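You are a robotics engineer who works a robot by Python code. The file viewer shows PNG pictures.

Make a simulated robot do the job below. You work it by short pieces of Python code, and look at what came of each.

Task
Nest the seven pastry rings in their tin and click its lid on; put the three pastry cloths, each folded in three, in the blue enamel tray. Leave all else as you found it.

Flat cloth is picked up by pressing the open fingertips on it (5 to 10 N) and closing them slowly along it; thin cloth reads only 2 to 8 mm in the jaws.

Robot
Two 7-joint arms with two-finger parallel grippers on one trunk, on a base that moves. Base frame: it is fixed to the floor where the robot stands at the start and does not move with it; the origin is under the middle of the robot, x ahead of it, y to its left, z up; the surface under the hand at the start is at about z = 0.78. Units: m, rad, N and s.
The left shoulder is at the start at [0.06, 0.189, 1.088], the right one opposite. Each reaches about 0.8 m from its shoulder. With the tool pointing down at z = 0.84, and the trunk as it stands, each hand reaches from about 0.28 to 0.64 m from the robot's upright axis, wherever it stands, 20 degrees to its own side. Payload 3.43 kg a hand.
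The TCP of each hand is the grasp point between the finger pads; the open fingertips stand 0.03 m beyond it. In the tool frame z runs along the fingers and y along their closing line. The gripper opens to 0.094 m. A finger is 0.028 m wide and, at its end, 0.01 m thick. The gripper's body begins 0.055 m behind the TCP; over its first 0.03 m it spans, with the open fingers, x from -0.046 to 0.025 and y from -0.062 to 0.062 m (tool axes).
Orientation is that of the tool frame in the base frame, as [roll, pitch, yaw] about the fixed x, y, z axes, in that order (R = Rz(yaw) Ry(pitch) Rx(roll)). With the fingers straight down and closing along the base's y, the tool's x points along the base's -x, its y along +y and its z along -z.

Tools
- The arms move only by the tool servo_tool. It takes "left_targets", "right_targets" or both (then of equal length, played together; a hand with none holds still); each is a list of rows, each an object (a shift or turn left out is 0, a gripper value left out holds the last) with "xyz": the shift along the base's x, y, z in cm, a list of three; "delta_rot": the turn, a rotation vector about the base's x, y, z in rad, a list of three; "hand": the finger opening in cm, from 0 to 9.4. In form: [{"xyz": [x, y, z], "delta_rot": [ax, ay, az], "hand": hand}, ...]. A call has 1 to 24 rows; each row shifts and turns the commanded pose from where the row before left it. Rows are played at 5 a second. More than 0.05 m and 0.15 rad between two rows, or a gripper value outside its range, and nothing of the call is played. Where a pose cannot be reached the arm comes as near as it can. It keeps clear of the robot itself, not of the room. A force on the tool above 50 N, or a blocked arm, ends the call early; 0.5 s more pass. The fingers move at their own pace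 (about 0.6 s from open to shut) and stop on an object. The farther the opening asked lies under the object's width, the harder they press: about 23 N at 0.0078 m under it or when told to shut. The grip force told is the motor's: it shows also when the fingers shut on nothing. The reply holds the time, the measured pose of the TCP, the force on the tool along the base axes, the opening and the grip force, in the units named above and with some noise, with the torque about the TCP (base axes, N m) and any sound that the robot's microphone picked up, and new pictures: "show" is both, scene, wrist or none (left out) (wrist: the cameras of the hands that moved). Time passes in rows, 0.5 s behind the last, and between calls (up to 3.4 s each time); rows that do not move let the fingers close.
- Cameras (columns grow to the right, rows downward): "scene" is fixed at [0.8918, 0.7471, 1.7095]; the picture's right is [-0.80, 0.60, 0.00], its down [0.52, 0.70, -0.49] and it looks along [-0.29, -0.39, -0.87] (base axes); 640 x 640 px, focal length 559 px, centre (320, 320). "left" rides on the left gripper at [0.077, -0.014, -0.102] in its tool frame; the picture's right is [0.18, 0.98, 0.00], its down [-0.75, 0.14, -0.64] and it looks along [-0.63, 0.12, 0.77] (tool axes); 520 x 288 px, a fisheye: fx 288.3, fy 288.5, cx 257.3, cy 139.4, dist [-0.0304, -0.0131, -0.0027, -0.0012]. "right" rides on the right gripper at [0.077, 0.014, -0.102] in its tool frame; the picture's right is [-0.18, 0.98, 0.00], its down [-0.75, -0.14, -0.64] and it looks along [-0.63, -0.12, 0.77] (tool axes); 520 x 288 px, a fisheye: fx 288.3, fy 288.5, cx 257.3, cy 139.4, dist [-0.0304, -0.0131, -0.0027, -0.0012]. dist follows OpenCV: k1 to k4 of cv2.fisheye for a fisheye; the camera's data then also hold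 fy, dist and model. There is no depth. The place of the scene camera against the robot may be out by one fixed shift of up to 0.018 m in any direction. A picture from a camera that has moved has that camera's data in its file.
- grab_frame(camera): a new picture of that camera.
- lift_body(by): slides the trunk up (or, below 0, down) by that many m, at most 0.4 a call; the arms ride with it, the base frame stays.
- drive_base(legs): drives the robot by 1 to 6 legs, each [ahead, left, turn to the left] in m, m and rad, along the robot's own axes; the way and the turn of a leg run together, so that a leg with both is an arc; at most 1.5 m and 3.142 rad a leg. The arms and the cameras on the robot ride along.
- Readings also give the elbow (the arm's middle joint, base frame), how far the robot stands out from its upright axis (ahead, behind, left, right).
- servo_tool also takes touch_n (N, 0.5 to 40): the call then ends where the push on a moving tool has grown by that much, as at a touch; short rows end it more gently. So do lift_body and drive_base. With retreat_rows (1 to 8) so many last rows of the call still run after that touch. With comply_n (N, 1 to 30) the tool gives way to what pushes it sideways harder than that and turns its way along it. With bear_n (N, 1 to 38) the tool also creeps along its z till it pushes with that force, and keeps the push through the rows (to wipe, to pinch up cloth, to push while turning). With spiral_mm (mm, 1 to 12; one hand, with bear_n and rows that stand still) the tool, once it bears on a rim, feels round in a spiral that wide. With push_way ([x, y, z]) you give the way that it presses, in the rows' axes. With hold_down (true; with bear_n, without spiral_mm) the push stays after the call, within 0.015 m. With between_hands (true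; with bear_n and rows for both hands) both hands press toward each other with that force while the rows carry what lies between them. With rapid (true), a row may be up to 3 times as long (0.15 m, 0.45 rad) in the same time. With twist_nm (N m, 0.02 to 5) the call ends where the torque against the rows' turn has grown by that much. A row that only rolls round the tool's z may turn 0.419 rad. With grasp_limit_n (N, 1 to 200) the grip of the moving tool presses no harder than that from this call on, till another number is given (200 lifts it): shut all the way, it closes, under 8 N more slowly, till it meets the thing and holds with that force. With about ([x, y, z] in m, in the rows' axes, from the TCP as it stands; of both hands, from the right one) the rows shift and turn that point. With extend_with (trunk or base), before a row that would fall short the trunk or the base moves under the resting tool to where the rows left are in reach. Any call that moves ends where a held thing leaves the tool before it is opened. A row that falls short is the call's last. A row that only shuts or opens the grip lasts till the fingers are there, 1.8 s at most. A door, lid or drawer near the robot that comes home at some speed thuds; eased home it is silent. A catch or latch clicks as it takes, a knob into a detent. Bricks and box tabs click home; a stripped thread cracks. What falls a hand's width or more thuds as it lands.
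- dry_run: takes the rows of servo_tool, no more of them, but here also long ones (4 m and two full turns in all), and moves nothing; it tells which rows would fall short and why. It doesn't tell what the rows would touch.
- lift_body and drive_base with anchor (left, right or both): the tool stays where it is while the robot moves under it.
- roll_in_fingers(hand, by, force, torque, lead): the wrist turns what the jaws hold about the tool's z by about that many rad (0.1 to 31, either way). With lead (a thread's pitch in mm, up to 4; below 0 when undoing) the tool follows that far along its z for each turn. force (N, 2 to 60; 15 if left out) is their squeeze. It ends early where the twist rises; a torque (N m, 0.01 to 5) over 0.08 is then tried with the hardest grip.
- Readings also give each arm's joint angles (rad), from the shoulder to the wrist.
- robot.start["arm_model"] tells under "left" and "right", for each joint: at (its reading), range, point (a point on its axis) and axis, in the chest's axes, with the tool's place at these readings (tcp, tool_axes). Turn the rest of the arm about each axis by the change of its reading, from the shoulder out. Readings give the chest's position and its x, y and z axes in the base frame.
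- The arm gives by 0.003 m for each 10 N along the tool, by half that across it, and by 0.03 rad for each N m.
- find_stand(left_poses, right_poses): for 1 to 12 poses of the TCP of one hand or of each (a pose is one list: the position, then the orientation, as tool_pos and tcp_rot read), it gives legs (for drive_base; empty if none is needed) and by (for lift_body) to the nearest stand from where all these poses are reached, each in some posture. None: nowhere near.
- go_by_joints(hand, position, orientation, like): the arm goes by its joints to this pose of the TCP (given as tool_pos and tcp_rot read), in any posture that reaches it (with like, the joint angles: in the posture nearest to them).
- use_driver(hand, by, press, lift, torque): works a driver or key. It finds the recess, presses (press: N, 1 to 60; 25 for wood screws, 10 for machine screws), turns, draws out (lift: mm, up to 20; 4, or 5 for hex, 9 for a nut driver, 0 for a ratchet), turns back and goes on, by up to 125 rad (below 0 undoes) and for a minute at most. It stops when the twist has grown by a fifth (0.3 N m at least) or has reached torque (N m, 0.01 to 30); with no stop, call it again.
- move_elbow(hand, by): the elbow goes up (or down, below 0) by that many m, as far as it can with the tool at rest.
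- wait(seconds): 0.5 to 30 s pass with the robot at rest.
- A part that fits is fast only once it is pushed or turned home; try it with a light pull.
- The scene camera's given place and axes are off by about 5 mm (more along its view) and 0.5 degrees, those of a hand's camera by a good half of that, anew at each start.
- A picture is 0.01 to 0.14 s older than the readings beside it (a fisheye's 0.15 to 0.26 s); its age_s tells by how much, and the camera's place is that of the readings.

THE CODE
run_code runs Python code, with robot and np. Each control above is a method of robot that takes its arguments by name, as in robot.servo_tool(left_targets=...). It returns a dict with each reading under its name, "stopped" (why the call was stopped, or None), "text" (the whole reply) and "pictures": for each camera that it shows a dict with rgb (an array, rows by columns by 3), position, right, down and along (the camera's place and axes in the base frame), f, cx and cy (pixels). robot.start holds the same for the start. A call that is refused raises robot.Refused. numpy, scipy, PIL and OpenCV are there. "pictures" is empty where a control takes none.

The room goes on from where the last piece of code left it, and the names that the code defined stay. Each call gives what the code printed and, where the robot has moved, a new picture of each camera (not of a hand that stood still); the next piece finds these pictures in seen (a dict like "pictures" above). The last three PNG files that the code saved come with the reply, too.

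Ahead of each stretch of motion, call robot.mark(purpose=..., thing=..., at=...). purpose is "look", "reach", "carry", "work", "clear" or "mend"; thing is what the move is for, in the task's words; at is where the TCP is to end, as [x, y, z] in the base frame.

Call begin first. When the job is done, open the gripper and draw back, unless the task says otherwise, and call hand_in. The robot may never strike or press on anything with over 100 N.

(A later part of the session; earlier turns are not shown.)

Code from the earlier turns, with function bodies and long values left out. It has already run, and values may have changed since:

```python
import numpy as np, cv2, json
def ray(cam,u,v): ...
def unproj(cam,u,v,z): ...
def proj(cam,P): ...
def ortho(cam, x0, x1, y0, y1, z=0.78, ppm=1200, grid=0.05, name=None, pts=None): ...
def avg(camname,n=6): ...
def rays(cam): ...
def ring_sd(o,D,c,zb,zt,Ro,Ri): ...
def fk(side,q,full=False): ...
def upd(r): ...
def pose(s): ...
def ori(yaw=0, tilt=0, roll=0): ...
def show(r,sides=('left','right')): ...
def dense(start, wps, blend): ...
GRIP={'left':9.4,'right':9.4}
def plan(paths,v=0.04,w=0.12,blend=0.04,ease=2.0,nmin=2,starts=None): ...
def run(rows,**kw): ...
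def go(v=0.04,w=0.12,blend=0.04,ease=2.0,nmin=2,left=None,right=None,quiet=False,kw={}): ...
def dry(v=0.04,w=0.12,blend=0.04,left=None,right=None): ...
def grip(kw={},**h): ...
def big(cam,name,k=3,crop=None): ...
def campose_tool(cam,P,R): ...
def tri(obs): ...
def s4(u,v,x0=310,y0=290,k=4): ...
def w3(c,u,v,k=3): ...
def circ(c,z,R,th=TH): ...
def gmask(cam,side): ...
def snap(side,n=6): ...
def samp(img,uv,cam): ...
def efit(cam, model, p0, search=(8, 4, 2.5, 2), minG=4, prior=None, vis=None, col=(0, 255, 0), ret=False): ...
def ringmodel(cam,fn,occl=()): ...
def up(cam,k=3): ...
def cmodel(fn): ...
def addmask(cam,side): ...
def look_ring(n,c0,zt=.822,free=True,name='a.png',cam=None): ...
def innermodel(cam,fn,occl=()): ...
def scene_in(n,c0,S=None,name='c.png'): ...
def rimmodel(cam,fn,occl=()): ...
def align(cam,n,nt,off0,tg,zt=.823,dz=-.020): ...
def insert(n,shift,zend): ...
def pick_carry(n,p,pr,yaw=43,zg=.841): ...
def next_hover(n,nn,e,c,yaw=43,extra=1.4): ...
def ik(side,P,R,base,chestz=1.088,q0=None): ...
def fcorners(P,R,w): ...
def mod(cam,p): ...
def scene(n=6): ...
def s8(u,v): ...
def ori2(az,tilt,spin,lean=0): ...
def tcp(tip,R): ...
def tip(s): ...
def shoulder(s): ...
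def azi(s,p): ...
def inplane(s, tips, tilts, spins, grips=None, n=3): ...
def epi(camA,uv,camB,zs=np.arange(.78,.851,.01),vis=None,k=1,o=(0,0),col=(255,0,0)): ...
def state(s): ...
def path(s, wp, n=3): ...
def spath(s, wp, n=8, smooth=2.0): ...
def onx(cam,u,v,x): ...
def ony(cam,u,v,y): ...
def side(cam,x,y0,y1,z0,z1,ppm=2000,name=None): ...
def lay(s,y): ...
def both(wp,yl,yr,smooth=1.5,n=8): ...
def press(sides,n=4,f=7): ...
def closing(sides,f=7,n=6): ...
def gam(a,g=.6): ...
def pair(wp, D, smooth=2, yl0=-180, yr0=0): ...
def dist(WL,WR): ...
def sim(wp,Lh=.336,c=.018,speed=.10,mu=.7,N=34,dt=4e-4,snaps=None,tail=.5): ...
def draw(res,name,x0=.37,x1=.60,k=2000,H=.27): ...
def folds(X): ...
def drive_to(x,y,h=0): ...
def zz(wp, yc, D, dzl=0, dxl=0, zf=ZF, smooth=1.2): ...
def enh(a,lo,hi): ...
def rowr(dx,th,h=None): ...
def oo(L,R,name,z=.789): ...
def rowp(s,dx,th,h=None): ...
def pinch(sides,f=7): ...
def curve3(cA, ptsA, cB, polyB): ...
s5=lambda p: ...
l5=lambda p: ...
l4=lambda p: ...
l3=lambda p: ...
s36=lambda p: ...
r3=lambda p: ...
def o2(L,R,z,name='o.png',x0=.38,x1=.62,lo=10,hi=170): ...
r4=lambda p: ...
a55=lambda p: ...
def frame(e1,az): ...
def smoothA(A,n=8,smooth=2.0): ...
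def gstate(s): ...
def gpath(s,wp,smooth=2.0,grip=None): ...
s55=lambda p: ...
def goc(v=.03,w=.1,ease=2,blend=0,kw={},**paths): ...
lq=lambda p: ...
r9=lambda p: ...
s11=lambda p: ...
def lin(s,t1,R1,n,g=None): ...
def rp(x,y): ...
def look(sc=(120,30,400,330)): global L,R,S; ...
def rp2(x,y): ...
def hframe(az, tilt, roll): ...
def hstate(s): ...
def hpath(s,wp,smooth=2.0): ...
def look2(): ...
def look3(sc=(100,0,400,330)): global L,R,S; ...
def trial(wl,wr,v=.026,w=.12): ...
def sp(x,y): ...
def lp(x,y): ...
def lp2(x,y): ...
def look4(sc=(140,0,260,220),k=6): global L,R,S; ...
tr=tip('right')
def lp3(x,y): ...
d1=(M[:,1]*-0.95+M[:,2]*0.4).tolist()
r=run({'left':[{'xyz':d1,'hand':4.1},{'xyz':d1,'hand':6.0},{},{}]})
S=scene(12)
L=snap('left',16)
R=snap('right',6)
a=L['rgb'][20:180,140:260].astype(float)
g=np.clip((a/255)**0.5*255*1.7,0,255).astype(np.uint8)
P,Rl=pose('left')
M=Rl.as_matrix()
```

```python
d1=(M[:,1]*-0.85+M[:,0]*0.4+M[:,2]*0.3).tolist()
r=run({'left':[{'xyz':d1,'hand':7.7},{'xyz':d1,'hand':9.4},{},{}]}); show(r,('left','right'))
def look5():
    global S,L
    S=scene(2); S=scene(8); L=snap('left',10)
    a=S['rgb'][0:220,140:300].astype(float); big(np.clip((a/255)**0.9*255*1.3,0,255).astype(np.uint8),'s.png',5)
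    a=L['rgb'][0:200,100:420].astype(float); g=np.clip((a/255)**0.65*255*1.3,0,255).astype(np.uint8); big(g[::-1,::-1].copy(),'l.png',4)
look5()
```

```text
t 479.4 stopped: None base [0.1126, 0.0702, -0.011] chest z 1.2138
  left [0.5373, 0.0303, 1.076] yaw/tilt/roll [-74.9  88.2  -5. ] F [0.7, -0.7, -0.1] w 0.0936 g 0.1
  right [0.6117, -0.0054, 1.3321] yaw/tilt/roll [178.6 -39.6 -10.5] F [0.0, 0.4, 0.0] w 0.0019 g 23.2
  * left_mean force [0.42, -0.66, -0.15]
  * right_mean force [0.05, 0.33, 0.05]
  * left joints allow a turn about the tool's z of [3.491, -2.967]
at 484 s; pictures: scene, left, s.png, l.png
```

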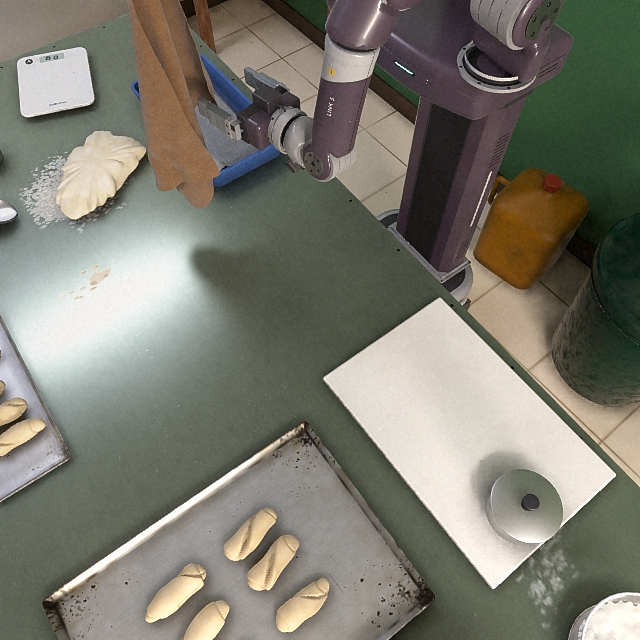

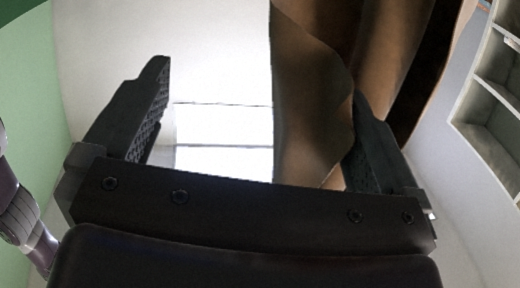

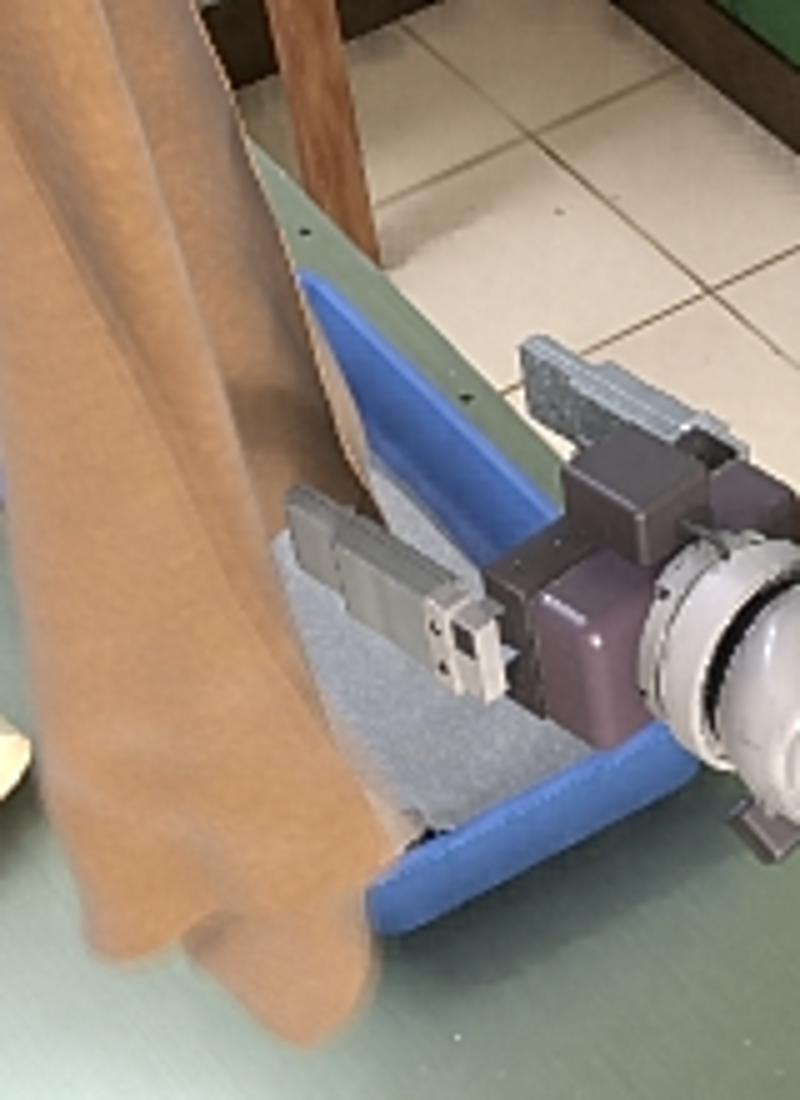

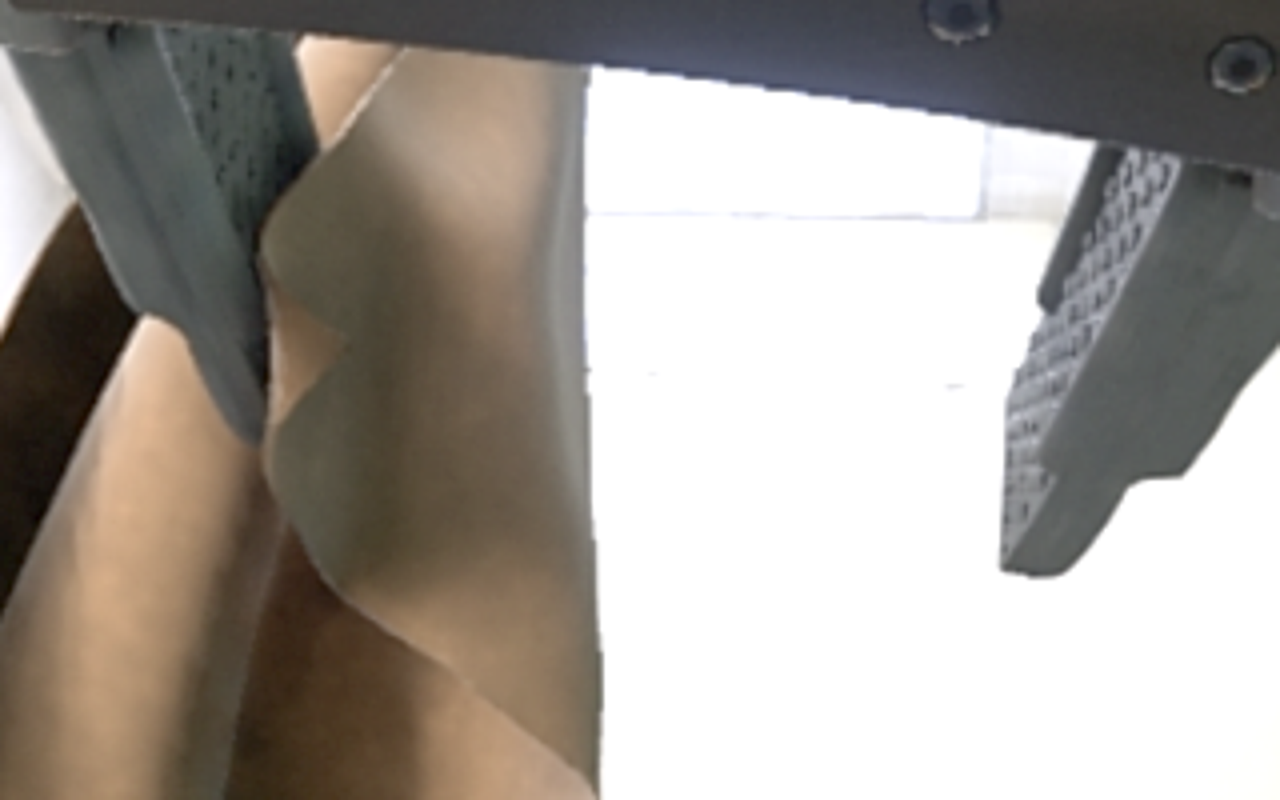

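```python
P,Rl=pose('left'); M=Rl.as_matrix(); c=np.array(L['position'])
def lp4(x,y): return (420-x/4-.5,200-y/4-.5)
for nm,q in [('tip',(345,342)),('bulge',(260,245)),('bottom bulge',(265,460)),('edge top',(330,145))]:
    d_=ray(L,*lp4(*q)); print(nm)
    for s in np.arange(.10,.151,.01):
        X=c+d_*s; u,v=proj(S,X); print('  ',X.round(3),'tool',(M.T@(X-P)).round(3),'dist',np.linalg.norm(X-tr).round(3),round((u-140)*5),round(v*5))
L1=L
```

```text
tip
   [0.555 0.057 1.049] tool [ 0.028  0.022 -0.022] dist 0.277 495 616
   [0.56  0.049 1.053] tool [ 0.023  0.026 -0.014] dist 0.27 469 598
   [0.565 0.042 1.058] tool [ 0.018  0.029 -0.006] dist 0.263 442 581
   [0.57  0.035 1.063] tool [0.013 0.033 0.002] dist 0.256 416 564
   [0.575 0.027 1.067] tool [0.008 0.037 0.01 ] dist 0.25 389 546
   [0.58  0.02  1.072] tool [0.003 0.04  0.018] dist 0.244 362 529
bulge
   [0.562 0.065 1.053] tool [ 0.024  0.03  -0.029] dist 0.274 490 628
   [0.567 0.058 1.058] tool [ 0.019  0.035 -0.022] dist 0.266 463 612
   [0.573 0.052 1.063] tool [ 0.013  0.039 -0.014] dist 0.259 435 595
   [0.579 0.045 1.068] tool [ 0.008  0.043 -0.007] dist 0.251 407 579
   [0.584 0.039 1.073] tool [0.003 0.048 0.   ] dist 0.244 379 563
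   [0.59  0.032 1.078] tool [-0.003  0.052  0.007] dist 0.237 351 546
bottom bulge
   [0.56  0.054 1.038] tool [ 0.039  0.027 -0.018] dist 0.286 483 644
   [0.566 0.047 1.041] tool [ 0.035  0.031 -0.01 ] dist 0.28 455 630
   [0.571 0.039 1.045] tool [ 0.031  0.035 -0.002] dist 0.274 428 616
   [0.577 0.032 1.048] tool [0.027 0.039 0.007] dist 0.268 400 602
   [0.582 0.024 1.052] tool [0.023 0.043 0.015] dist 0.263 372 587
   [0.587 0.016 1.056] tool [0.02  0.047 0.023] dist 0.258 344 573
edge top
   [0.557 0.068 1.061] tool [ 0.016  0.026 -0.033] dist 0.268 505 606
   [0.562 0.062 1.067] tool [ 0.009  0.03  -0.026] dist 0.259 479 587
   [0.567 0.056 1.073] tool [ 0.003  0.034 -0.02 ] dist 0.251 453 568
   [0.572 0.049 1.079] tool [-0.003  0.038 -0.013] dist 0.243 426 550
   [0.577 0.043 1.085] tool [-0.009  0.042 -0.006] dist 0.235 399 530
   [0.582 0.037 1.091] tool [-0.015  0.045  0.001] dist 0.227 372 511
at 484 s; pictures: none, as the robot has not moved
```

```python
n=6; rows=[]
for k in range(1,n+1):
    up=(-1.0/3 if k<=3 else 0); fw=(0.5/3 if k<=3 else 0)
    rows.append({'xyz':(M[:,1]*(3.95/n)+M[:,0]*up+M[:,2]*fw).tolist(),'hand':9.4-7.9*k/n})
r=run({'left':rows+[{}]}); show(r,('left',))
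look4()
```

```text
t 485.4 stopped: None base [0.1126, 0.0701, -0.011] chest z 1.2138
  left [0.5784, 0.0319, 1.0862] yaw/tilt/roll [-77.6  87.9  -2.7] F [0.2, -0.6, -0.4] w 0.0155 g 0.0
  * left joints allow a turn about the tool's z of [3.491, -2.793]
at 486 s; pictures: scene, left, s.png, l.png
```

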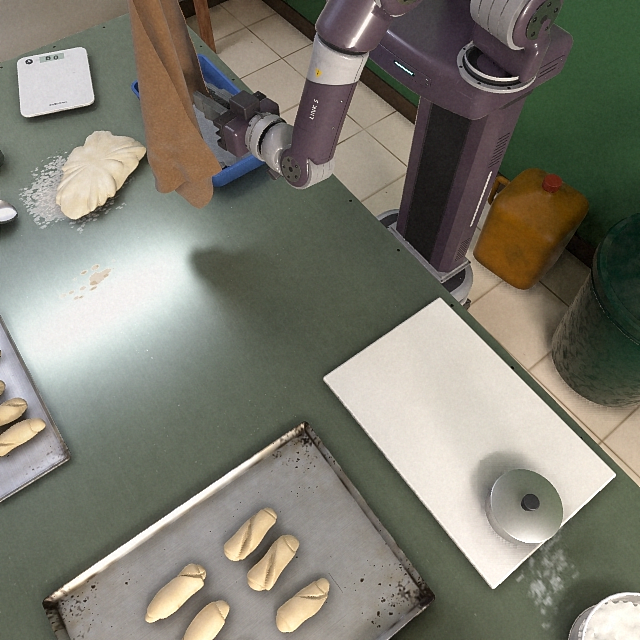

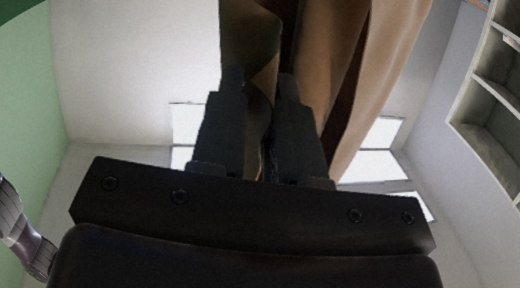

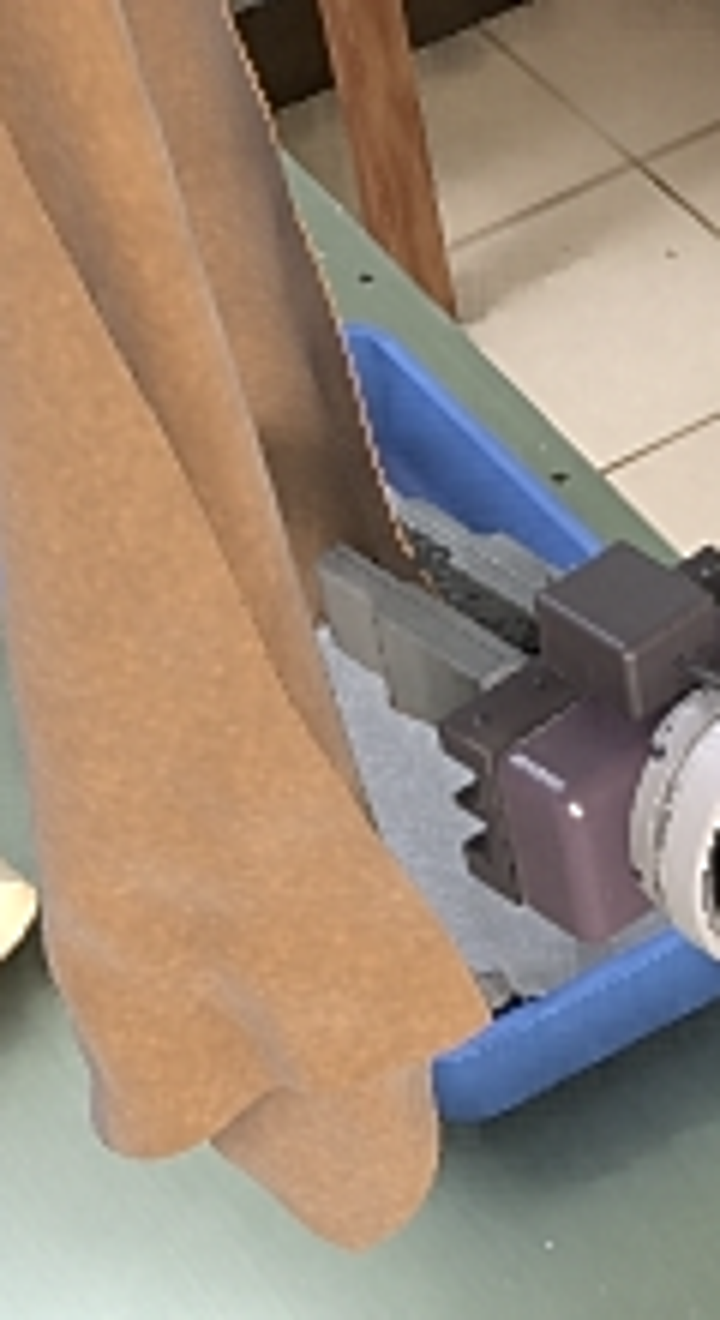

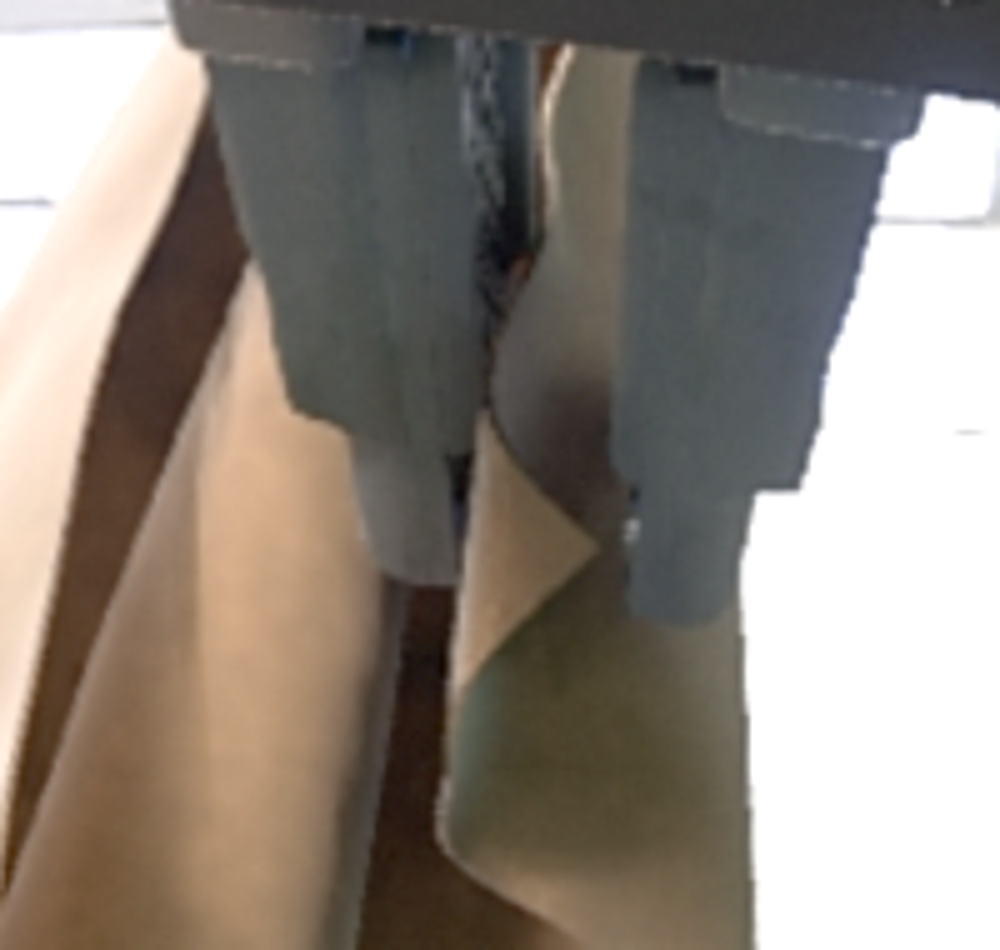

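```python
robot.mark(purpose='work',thing='brown pastry cloth: grip its first corner by the edge',at=[float(x) for x in pose('left')[0]])
r=run({'left':[{'hand':0},{'hand':0}]}); show(r,('left','right'))
look4(); print(np.linalg.norm(tip('left')-tip('right')),gstate('left'),r['left_joint angles'])
```

```text
t 491.0 stopped: None base [0.1126, 0.0702, -0.011] chest z 1.2138
  left [0.5775, 0.0315, 1.0862] yaw/tilt/roll [-75.6  87.9  -4.7] F [0.3, -0.6, -0.1] w 0.0065 g 4.9
  right [0.6116, -0.0055, 1.3322] yaw/tilt/roll [178.6 -39.6 -10.5] F [0.0, 0.4, 0.0] w 0.0019 g 23.3
  * left_mean force [0.28, -0.66, -0.02]
  * right_mean force [0.03, 0.31, 0.09]
  * left joints allow a turn about the tool's z of [3.491, -2.793]
0.22945869904895685 [ 5.82529366e-01  1.94503863e-03  1.08510012e+00  8.78989158e+01
 -4.80435210e+01 -8.01684830e+01] [-0.059, 0.565, 0.833, 1.429, -1.354, -1.463, 0.309]
at 500 s; pictures: scene, left, s.png, l.png
```

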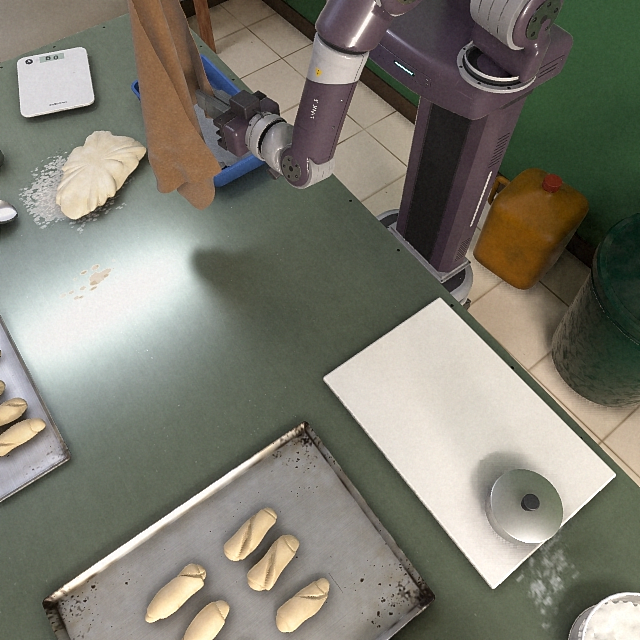

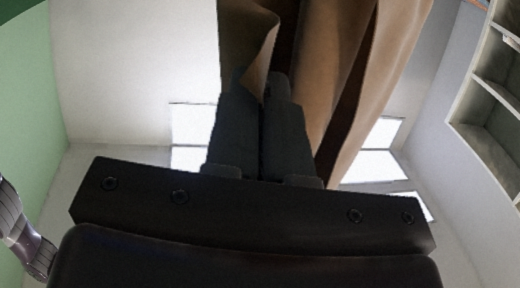

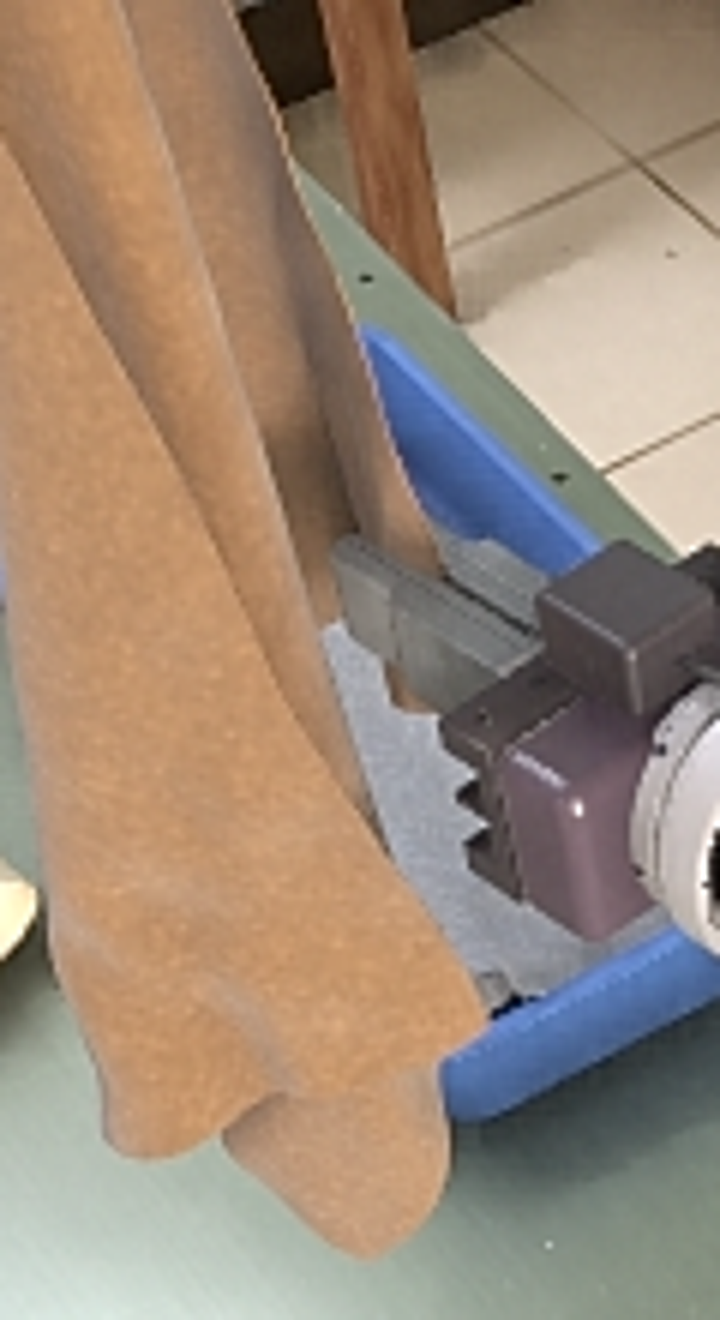

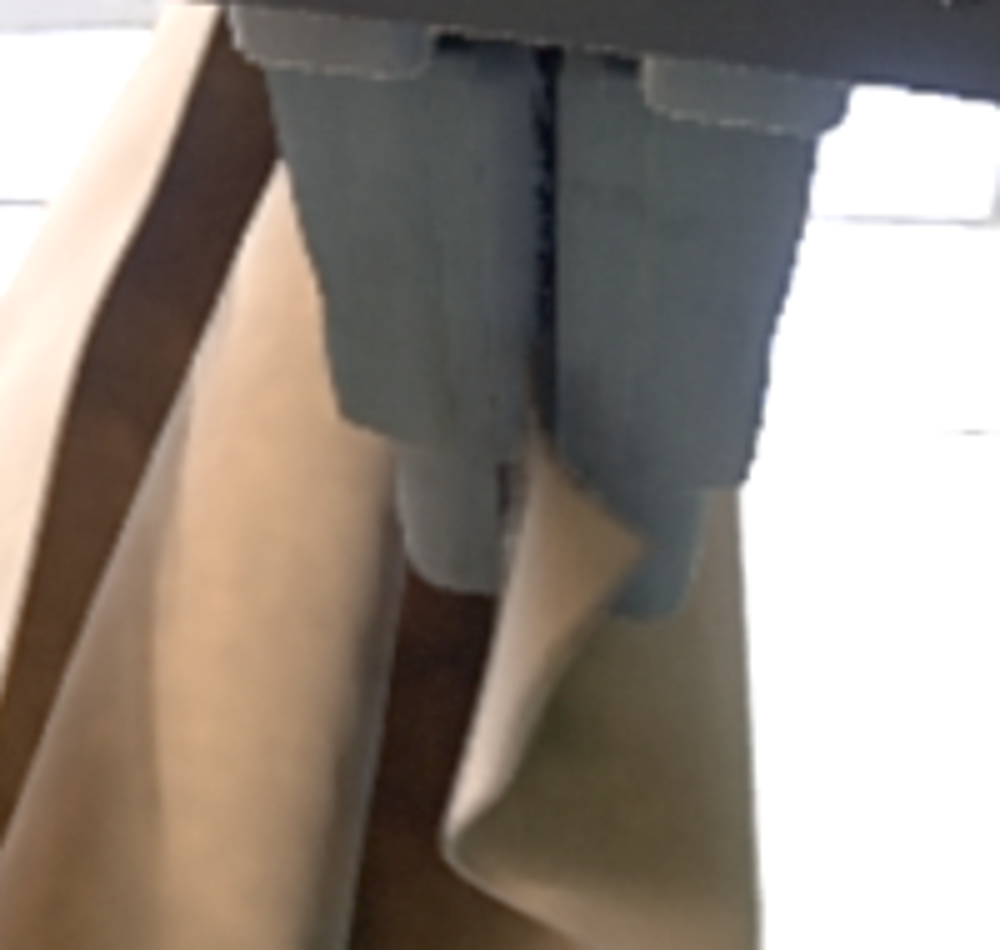

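```python
r=run({'left':[{'hand':0},{'hand':0}]},grasp_limit_n=20); show(r,('left',))
if r['left_grasp_force']<15:
    r=run({'left':[{'hand':0},{'hand':0}]},grasp_limit_n=200); show(r,('left',))
S=scene(3); L=snap('left',3)
a=S['rgb'][60:140,185:255].astype(float); big(np.clip((a/255)**0.8*255*1.35,0,255).astype(np.uint8),'s.png',10)
a=L['rgb'][0:190,170:370].astype(float); g=np.clip((a/255)**0.55*255*1.4,0,255).astype(np.uint8); big(g[::-1,::-1].copy(),'l.png',4)
```

```text
t 500.6 stopped: None base [0.1126, 0.0702, -0.011] chest z 1.2138
  left [0.5777, 0.032, 1.0863] yaw/tilt/roll [-74.3  87.8  -6. ] F [0.2, -0.6, 0.2] w 0.0062 g 21.4
  * left_mean force [0.24, -0.75, -0.01]
  * right_mean force [0.01, 0.28, 0.11]
  * left joints allow a turn about the tool's z of [3.491, -2.793]
at 504 s; pictures: scene, s.png, l.png
```

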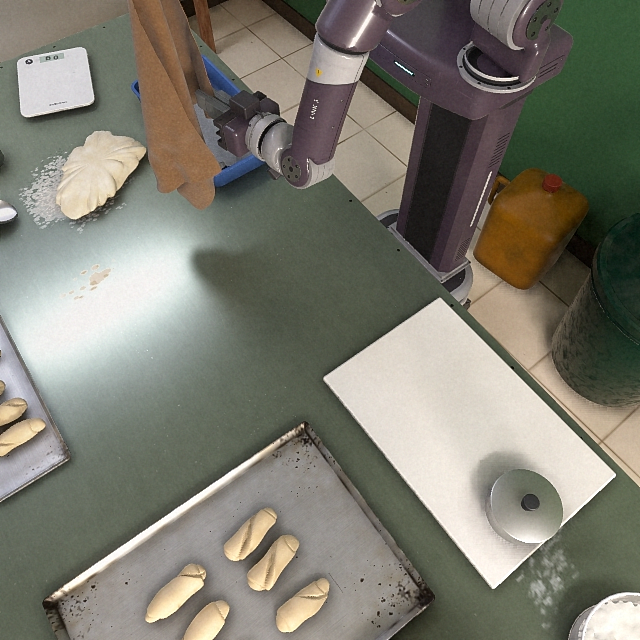

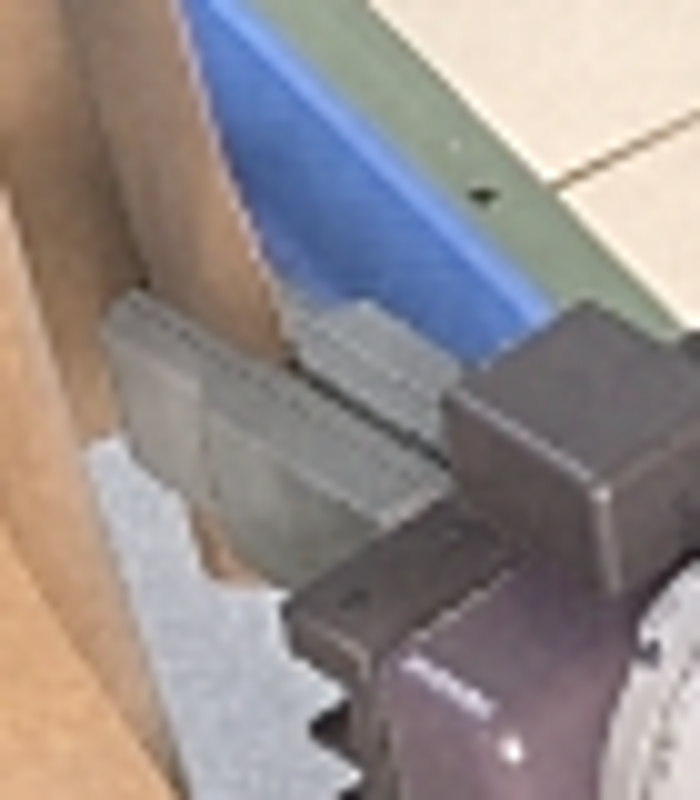

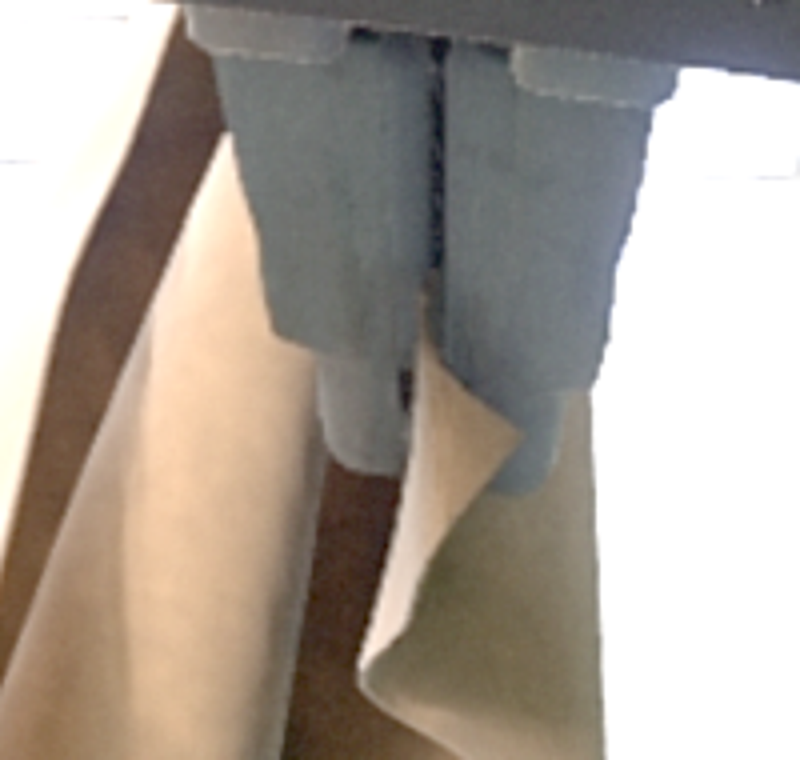

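```python
P,Rl=pose('left'); M=Rl.as_matrix(); t0=tip('left')
robot.mark(purpose='mend',thing='brown pastry cloth: a shallower hold on the flat pads',at=[float(x) for x in P-M[:,2]*.018])
t1=t0-M[:,2]*0.018-M[:,1]*0.003
GRIP['left']=1.8
WL=hpath('left',[(t1,-80,78,0,1.8)])
rows,g=plan({'left':WL},.007,.05,0,1)
rows={'left':[{'hand':1.8},{'hand':1.8}]+rows['left']}
t=robot.dry_run(left_targets=rows['left'])['text']; print(t)
if 'every row' in t:
    r=run(rows); show(r,('left',)); look4()
```

```text
every row is in reach
t 511.9 stopped: None base [0.1126, 0.0701, -0.011] chest z 1.2138
  left [0.5712, 0.0483, 1.0915] yaw/tilt/roll [-80.1  78.5   0.5] F [0.5, -0.7, -0.2] w 0.0183 g 0.2
  * left joints allow a turn about the tool's z of [3.665, -2.793]
at 512 s; pictures: scene, left, s.png, l.png
```

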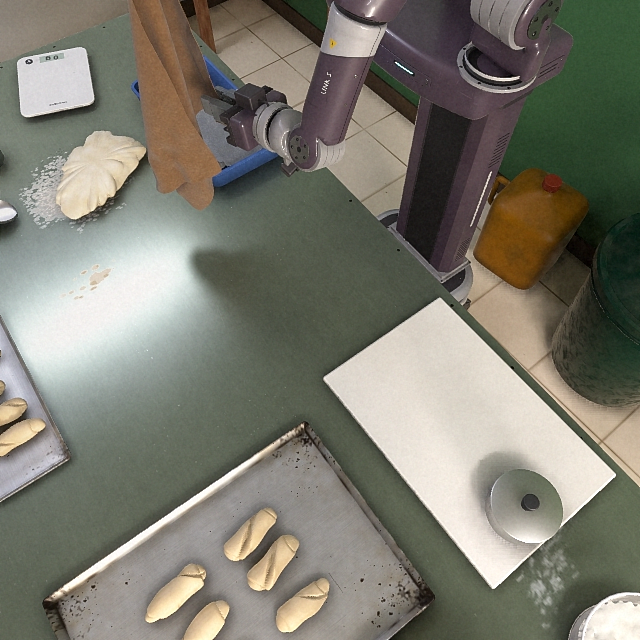

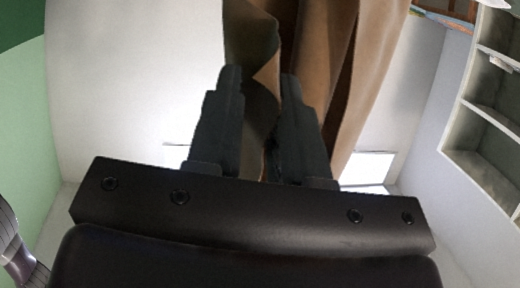

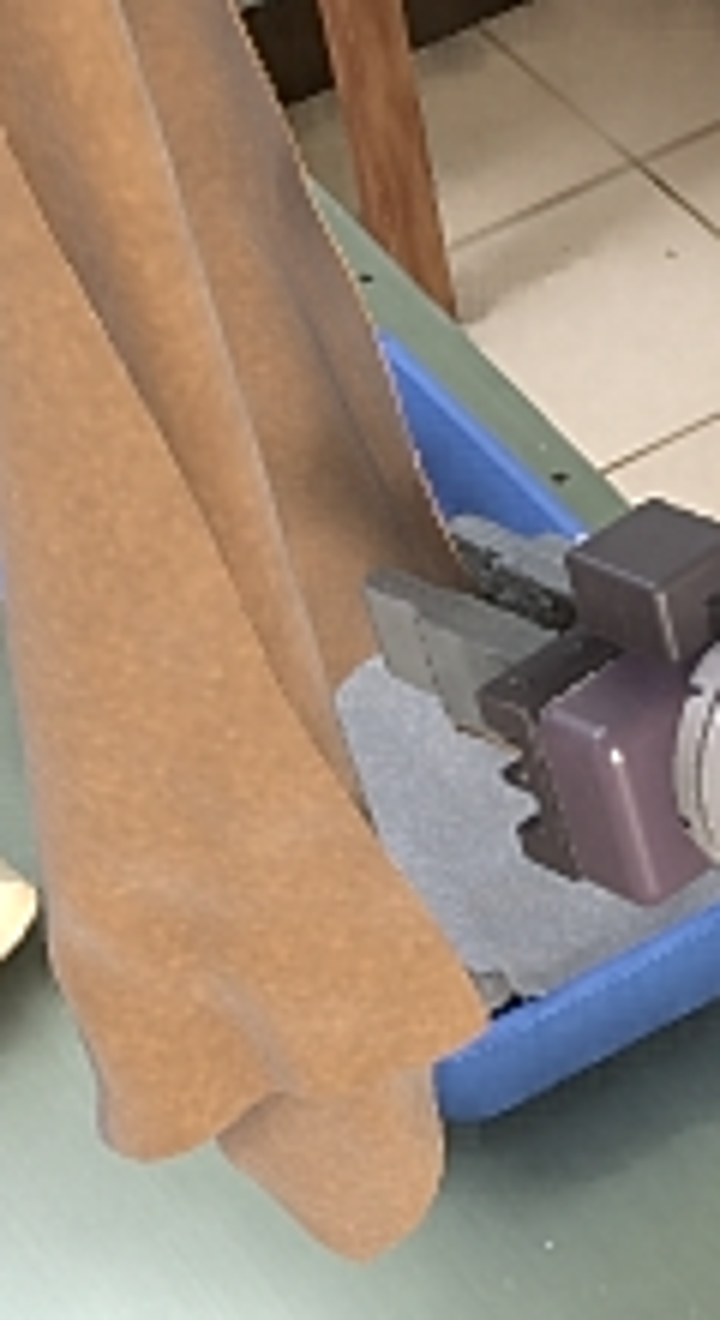

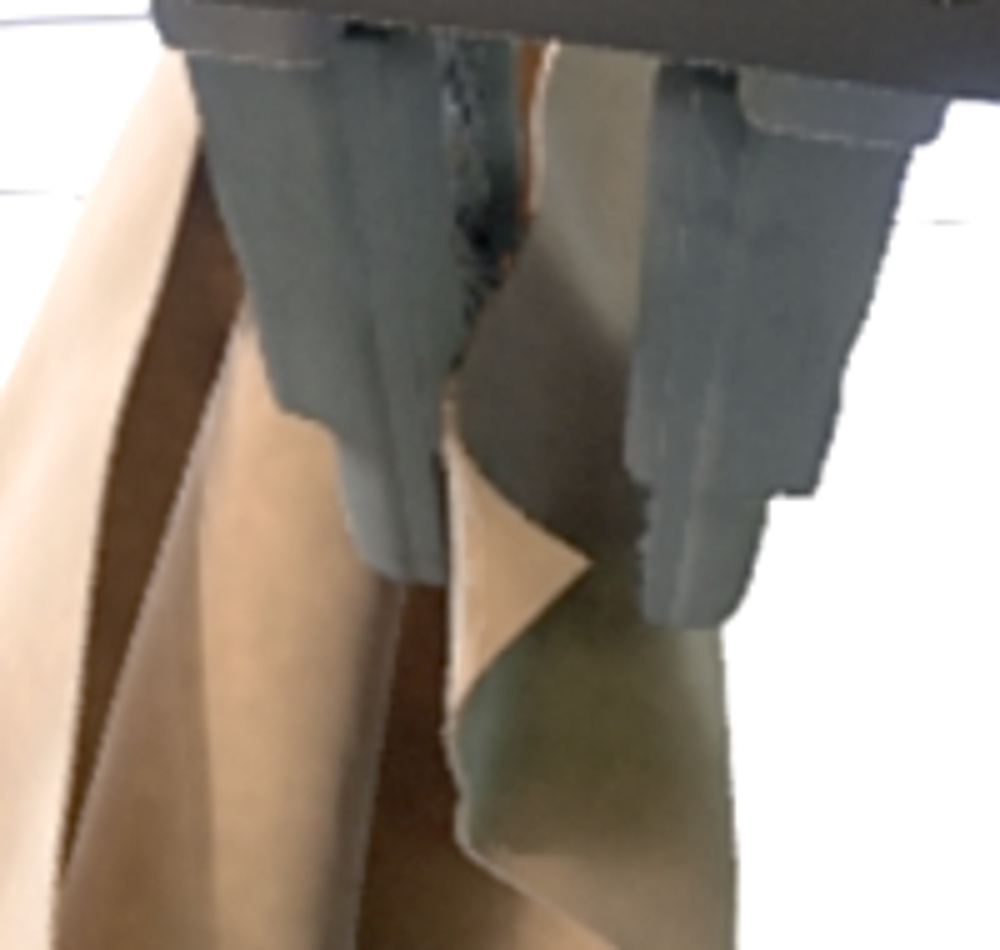

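```python
P,Rl=pose('left'); M=Rl.as_matrix()
d1=(M[:,2]*-0.4-M[:,1]*0.07).tolist()
r=run({'left':[{'xyz':d1,'hand':2.5},{'xyz':d1},{'xyz':d1},{}]}); show(r,('left',)); look4()
```

```text
t 512.9 stopped: None base [0.1126, 0.0702, -0.011] chest z 1.2138
  left [0.5665, 0.0591, 1.0938] yaw/tilt/roll [-81.5  78.1   1.9] F [0.8, -0.9, -0.3] w 0.0251 g 0.1
  * left joints allow a turn about the tool's z of [3.665, -2.793]
at 514 s; pictures: scene, left, s.png, l.png
```

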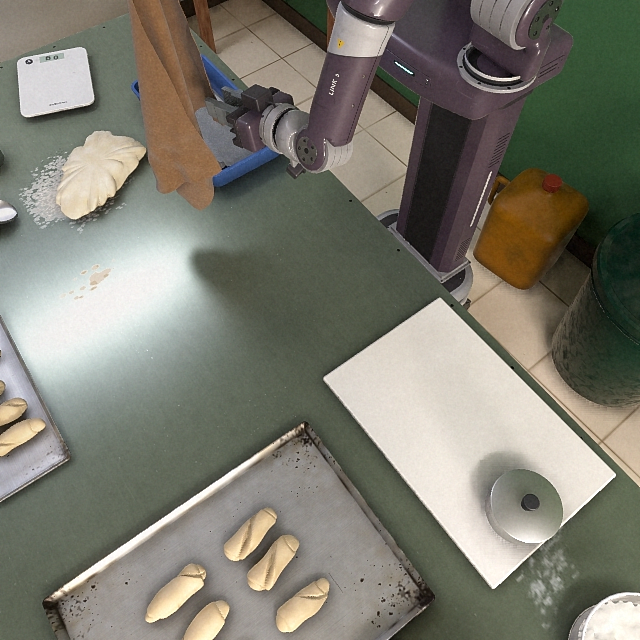

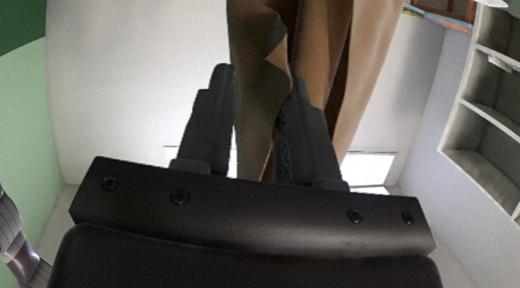

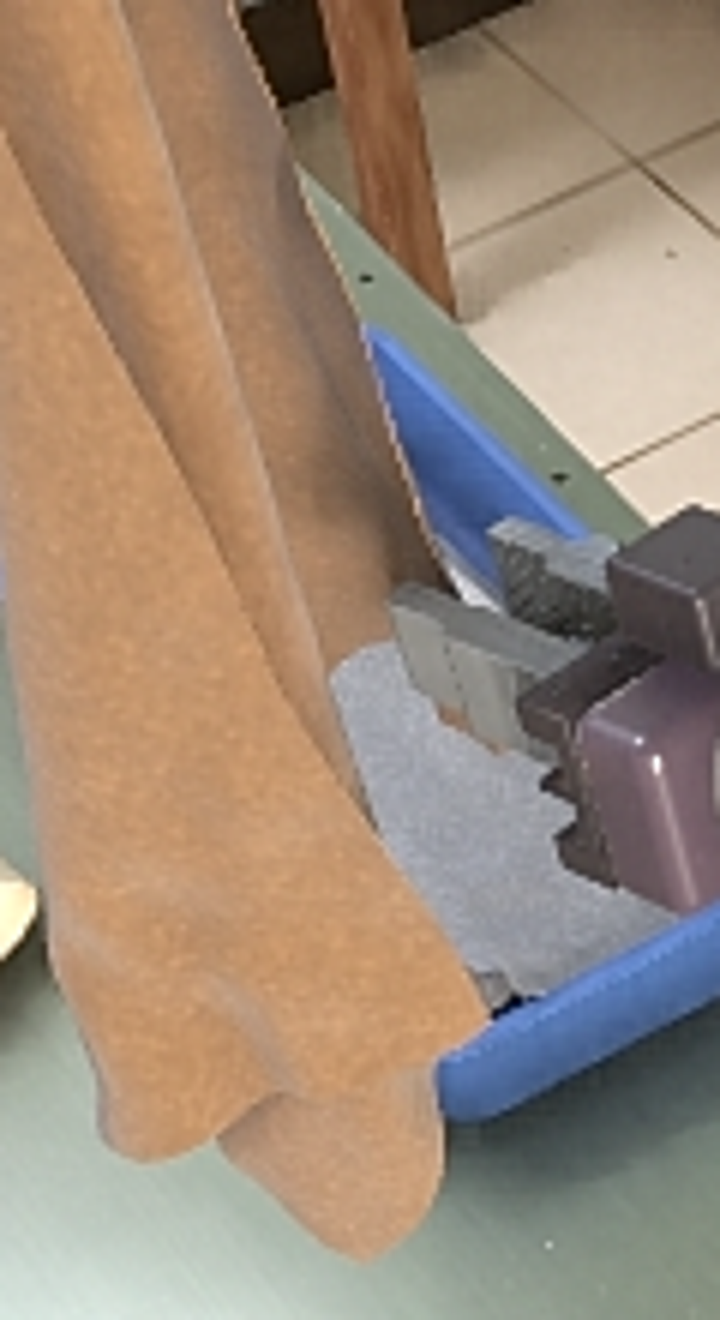

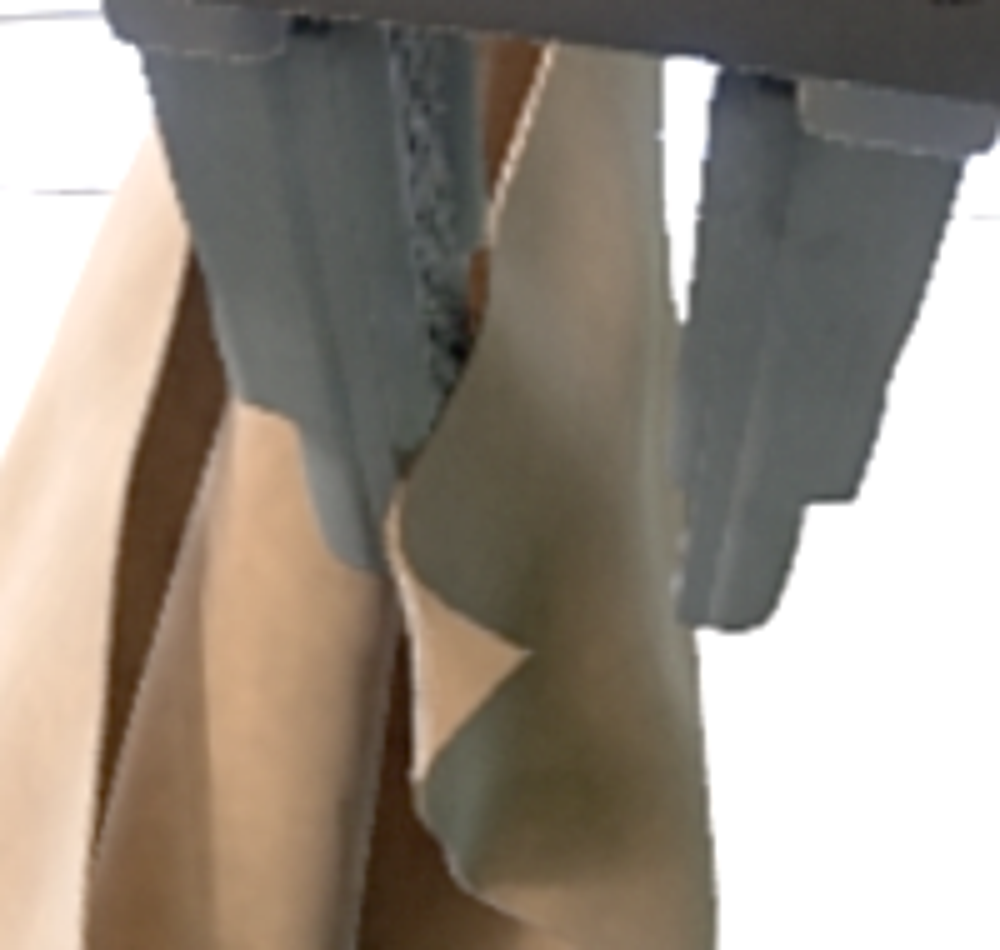

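```python
P,Rl=pose('left'); M=Rl.as_matrix()
robot.mark(purpose='work',thing='brown pastry cloth: grip its first corner by the edge',at=[float(x) for x in P+M[:,2]*.005+M[:,1]*.006])
d1=(M[:,2]*0.22+M[:,1]*0.3+M[:,0]*0.1).tolist()
r=run({'left':[{'xyz':d1,'hand':1.9},{'xyz':d1,'hand':1.3},{'hand':0},{'hand':0}]},grasp_limit_n=200); show(r,('left',)); look4()
```

```text
t 514.7 stopped: None base [0.1126, 0.0702, -0.011] chest z 1.2138
  left [0.5739, 0.0568, 1.0909] yaw/tilt/roll [-81.1  78.1   1.2] F [0.6, -0.6, 0.0] w 0.0019 g 23.4
  * left_mean force [0.61, -0.4, -0.02]
  * right_mean force [-0.02, 0.32, 0.27]
  * left joints allow a turn about the tool's z of [3.665, -2.618]
at 515 s; pictures: scene, left, s.png, l.png
```

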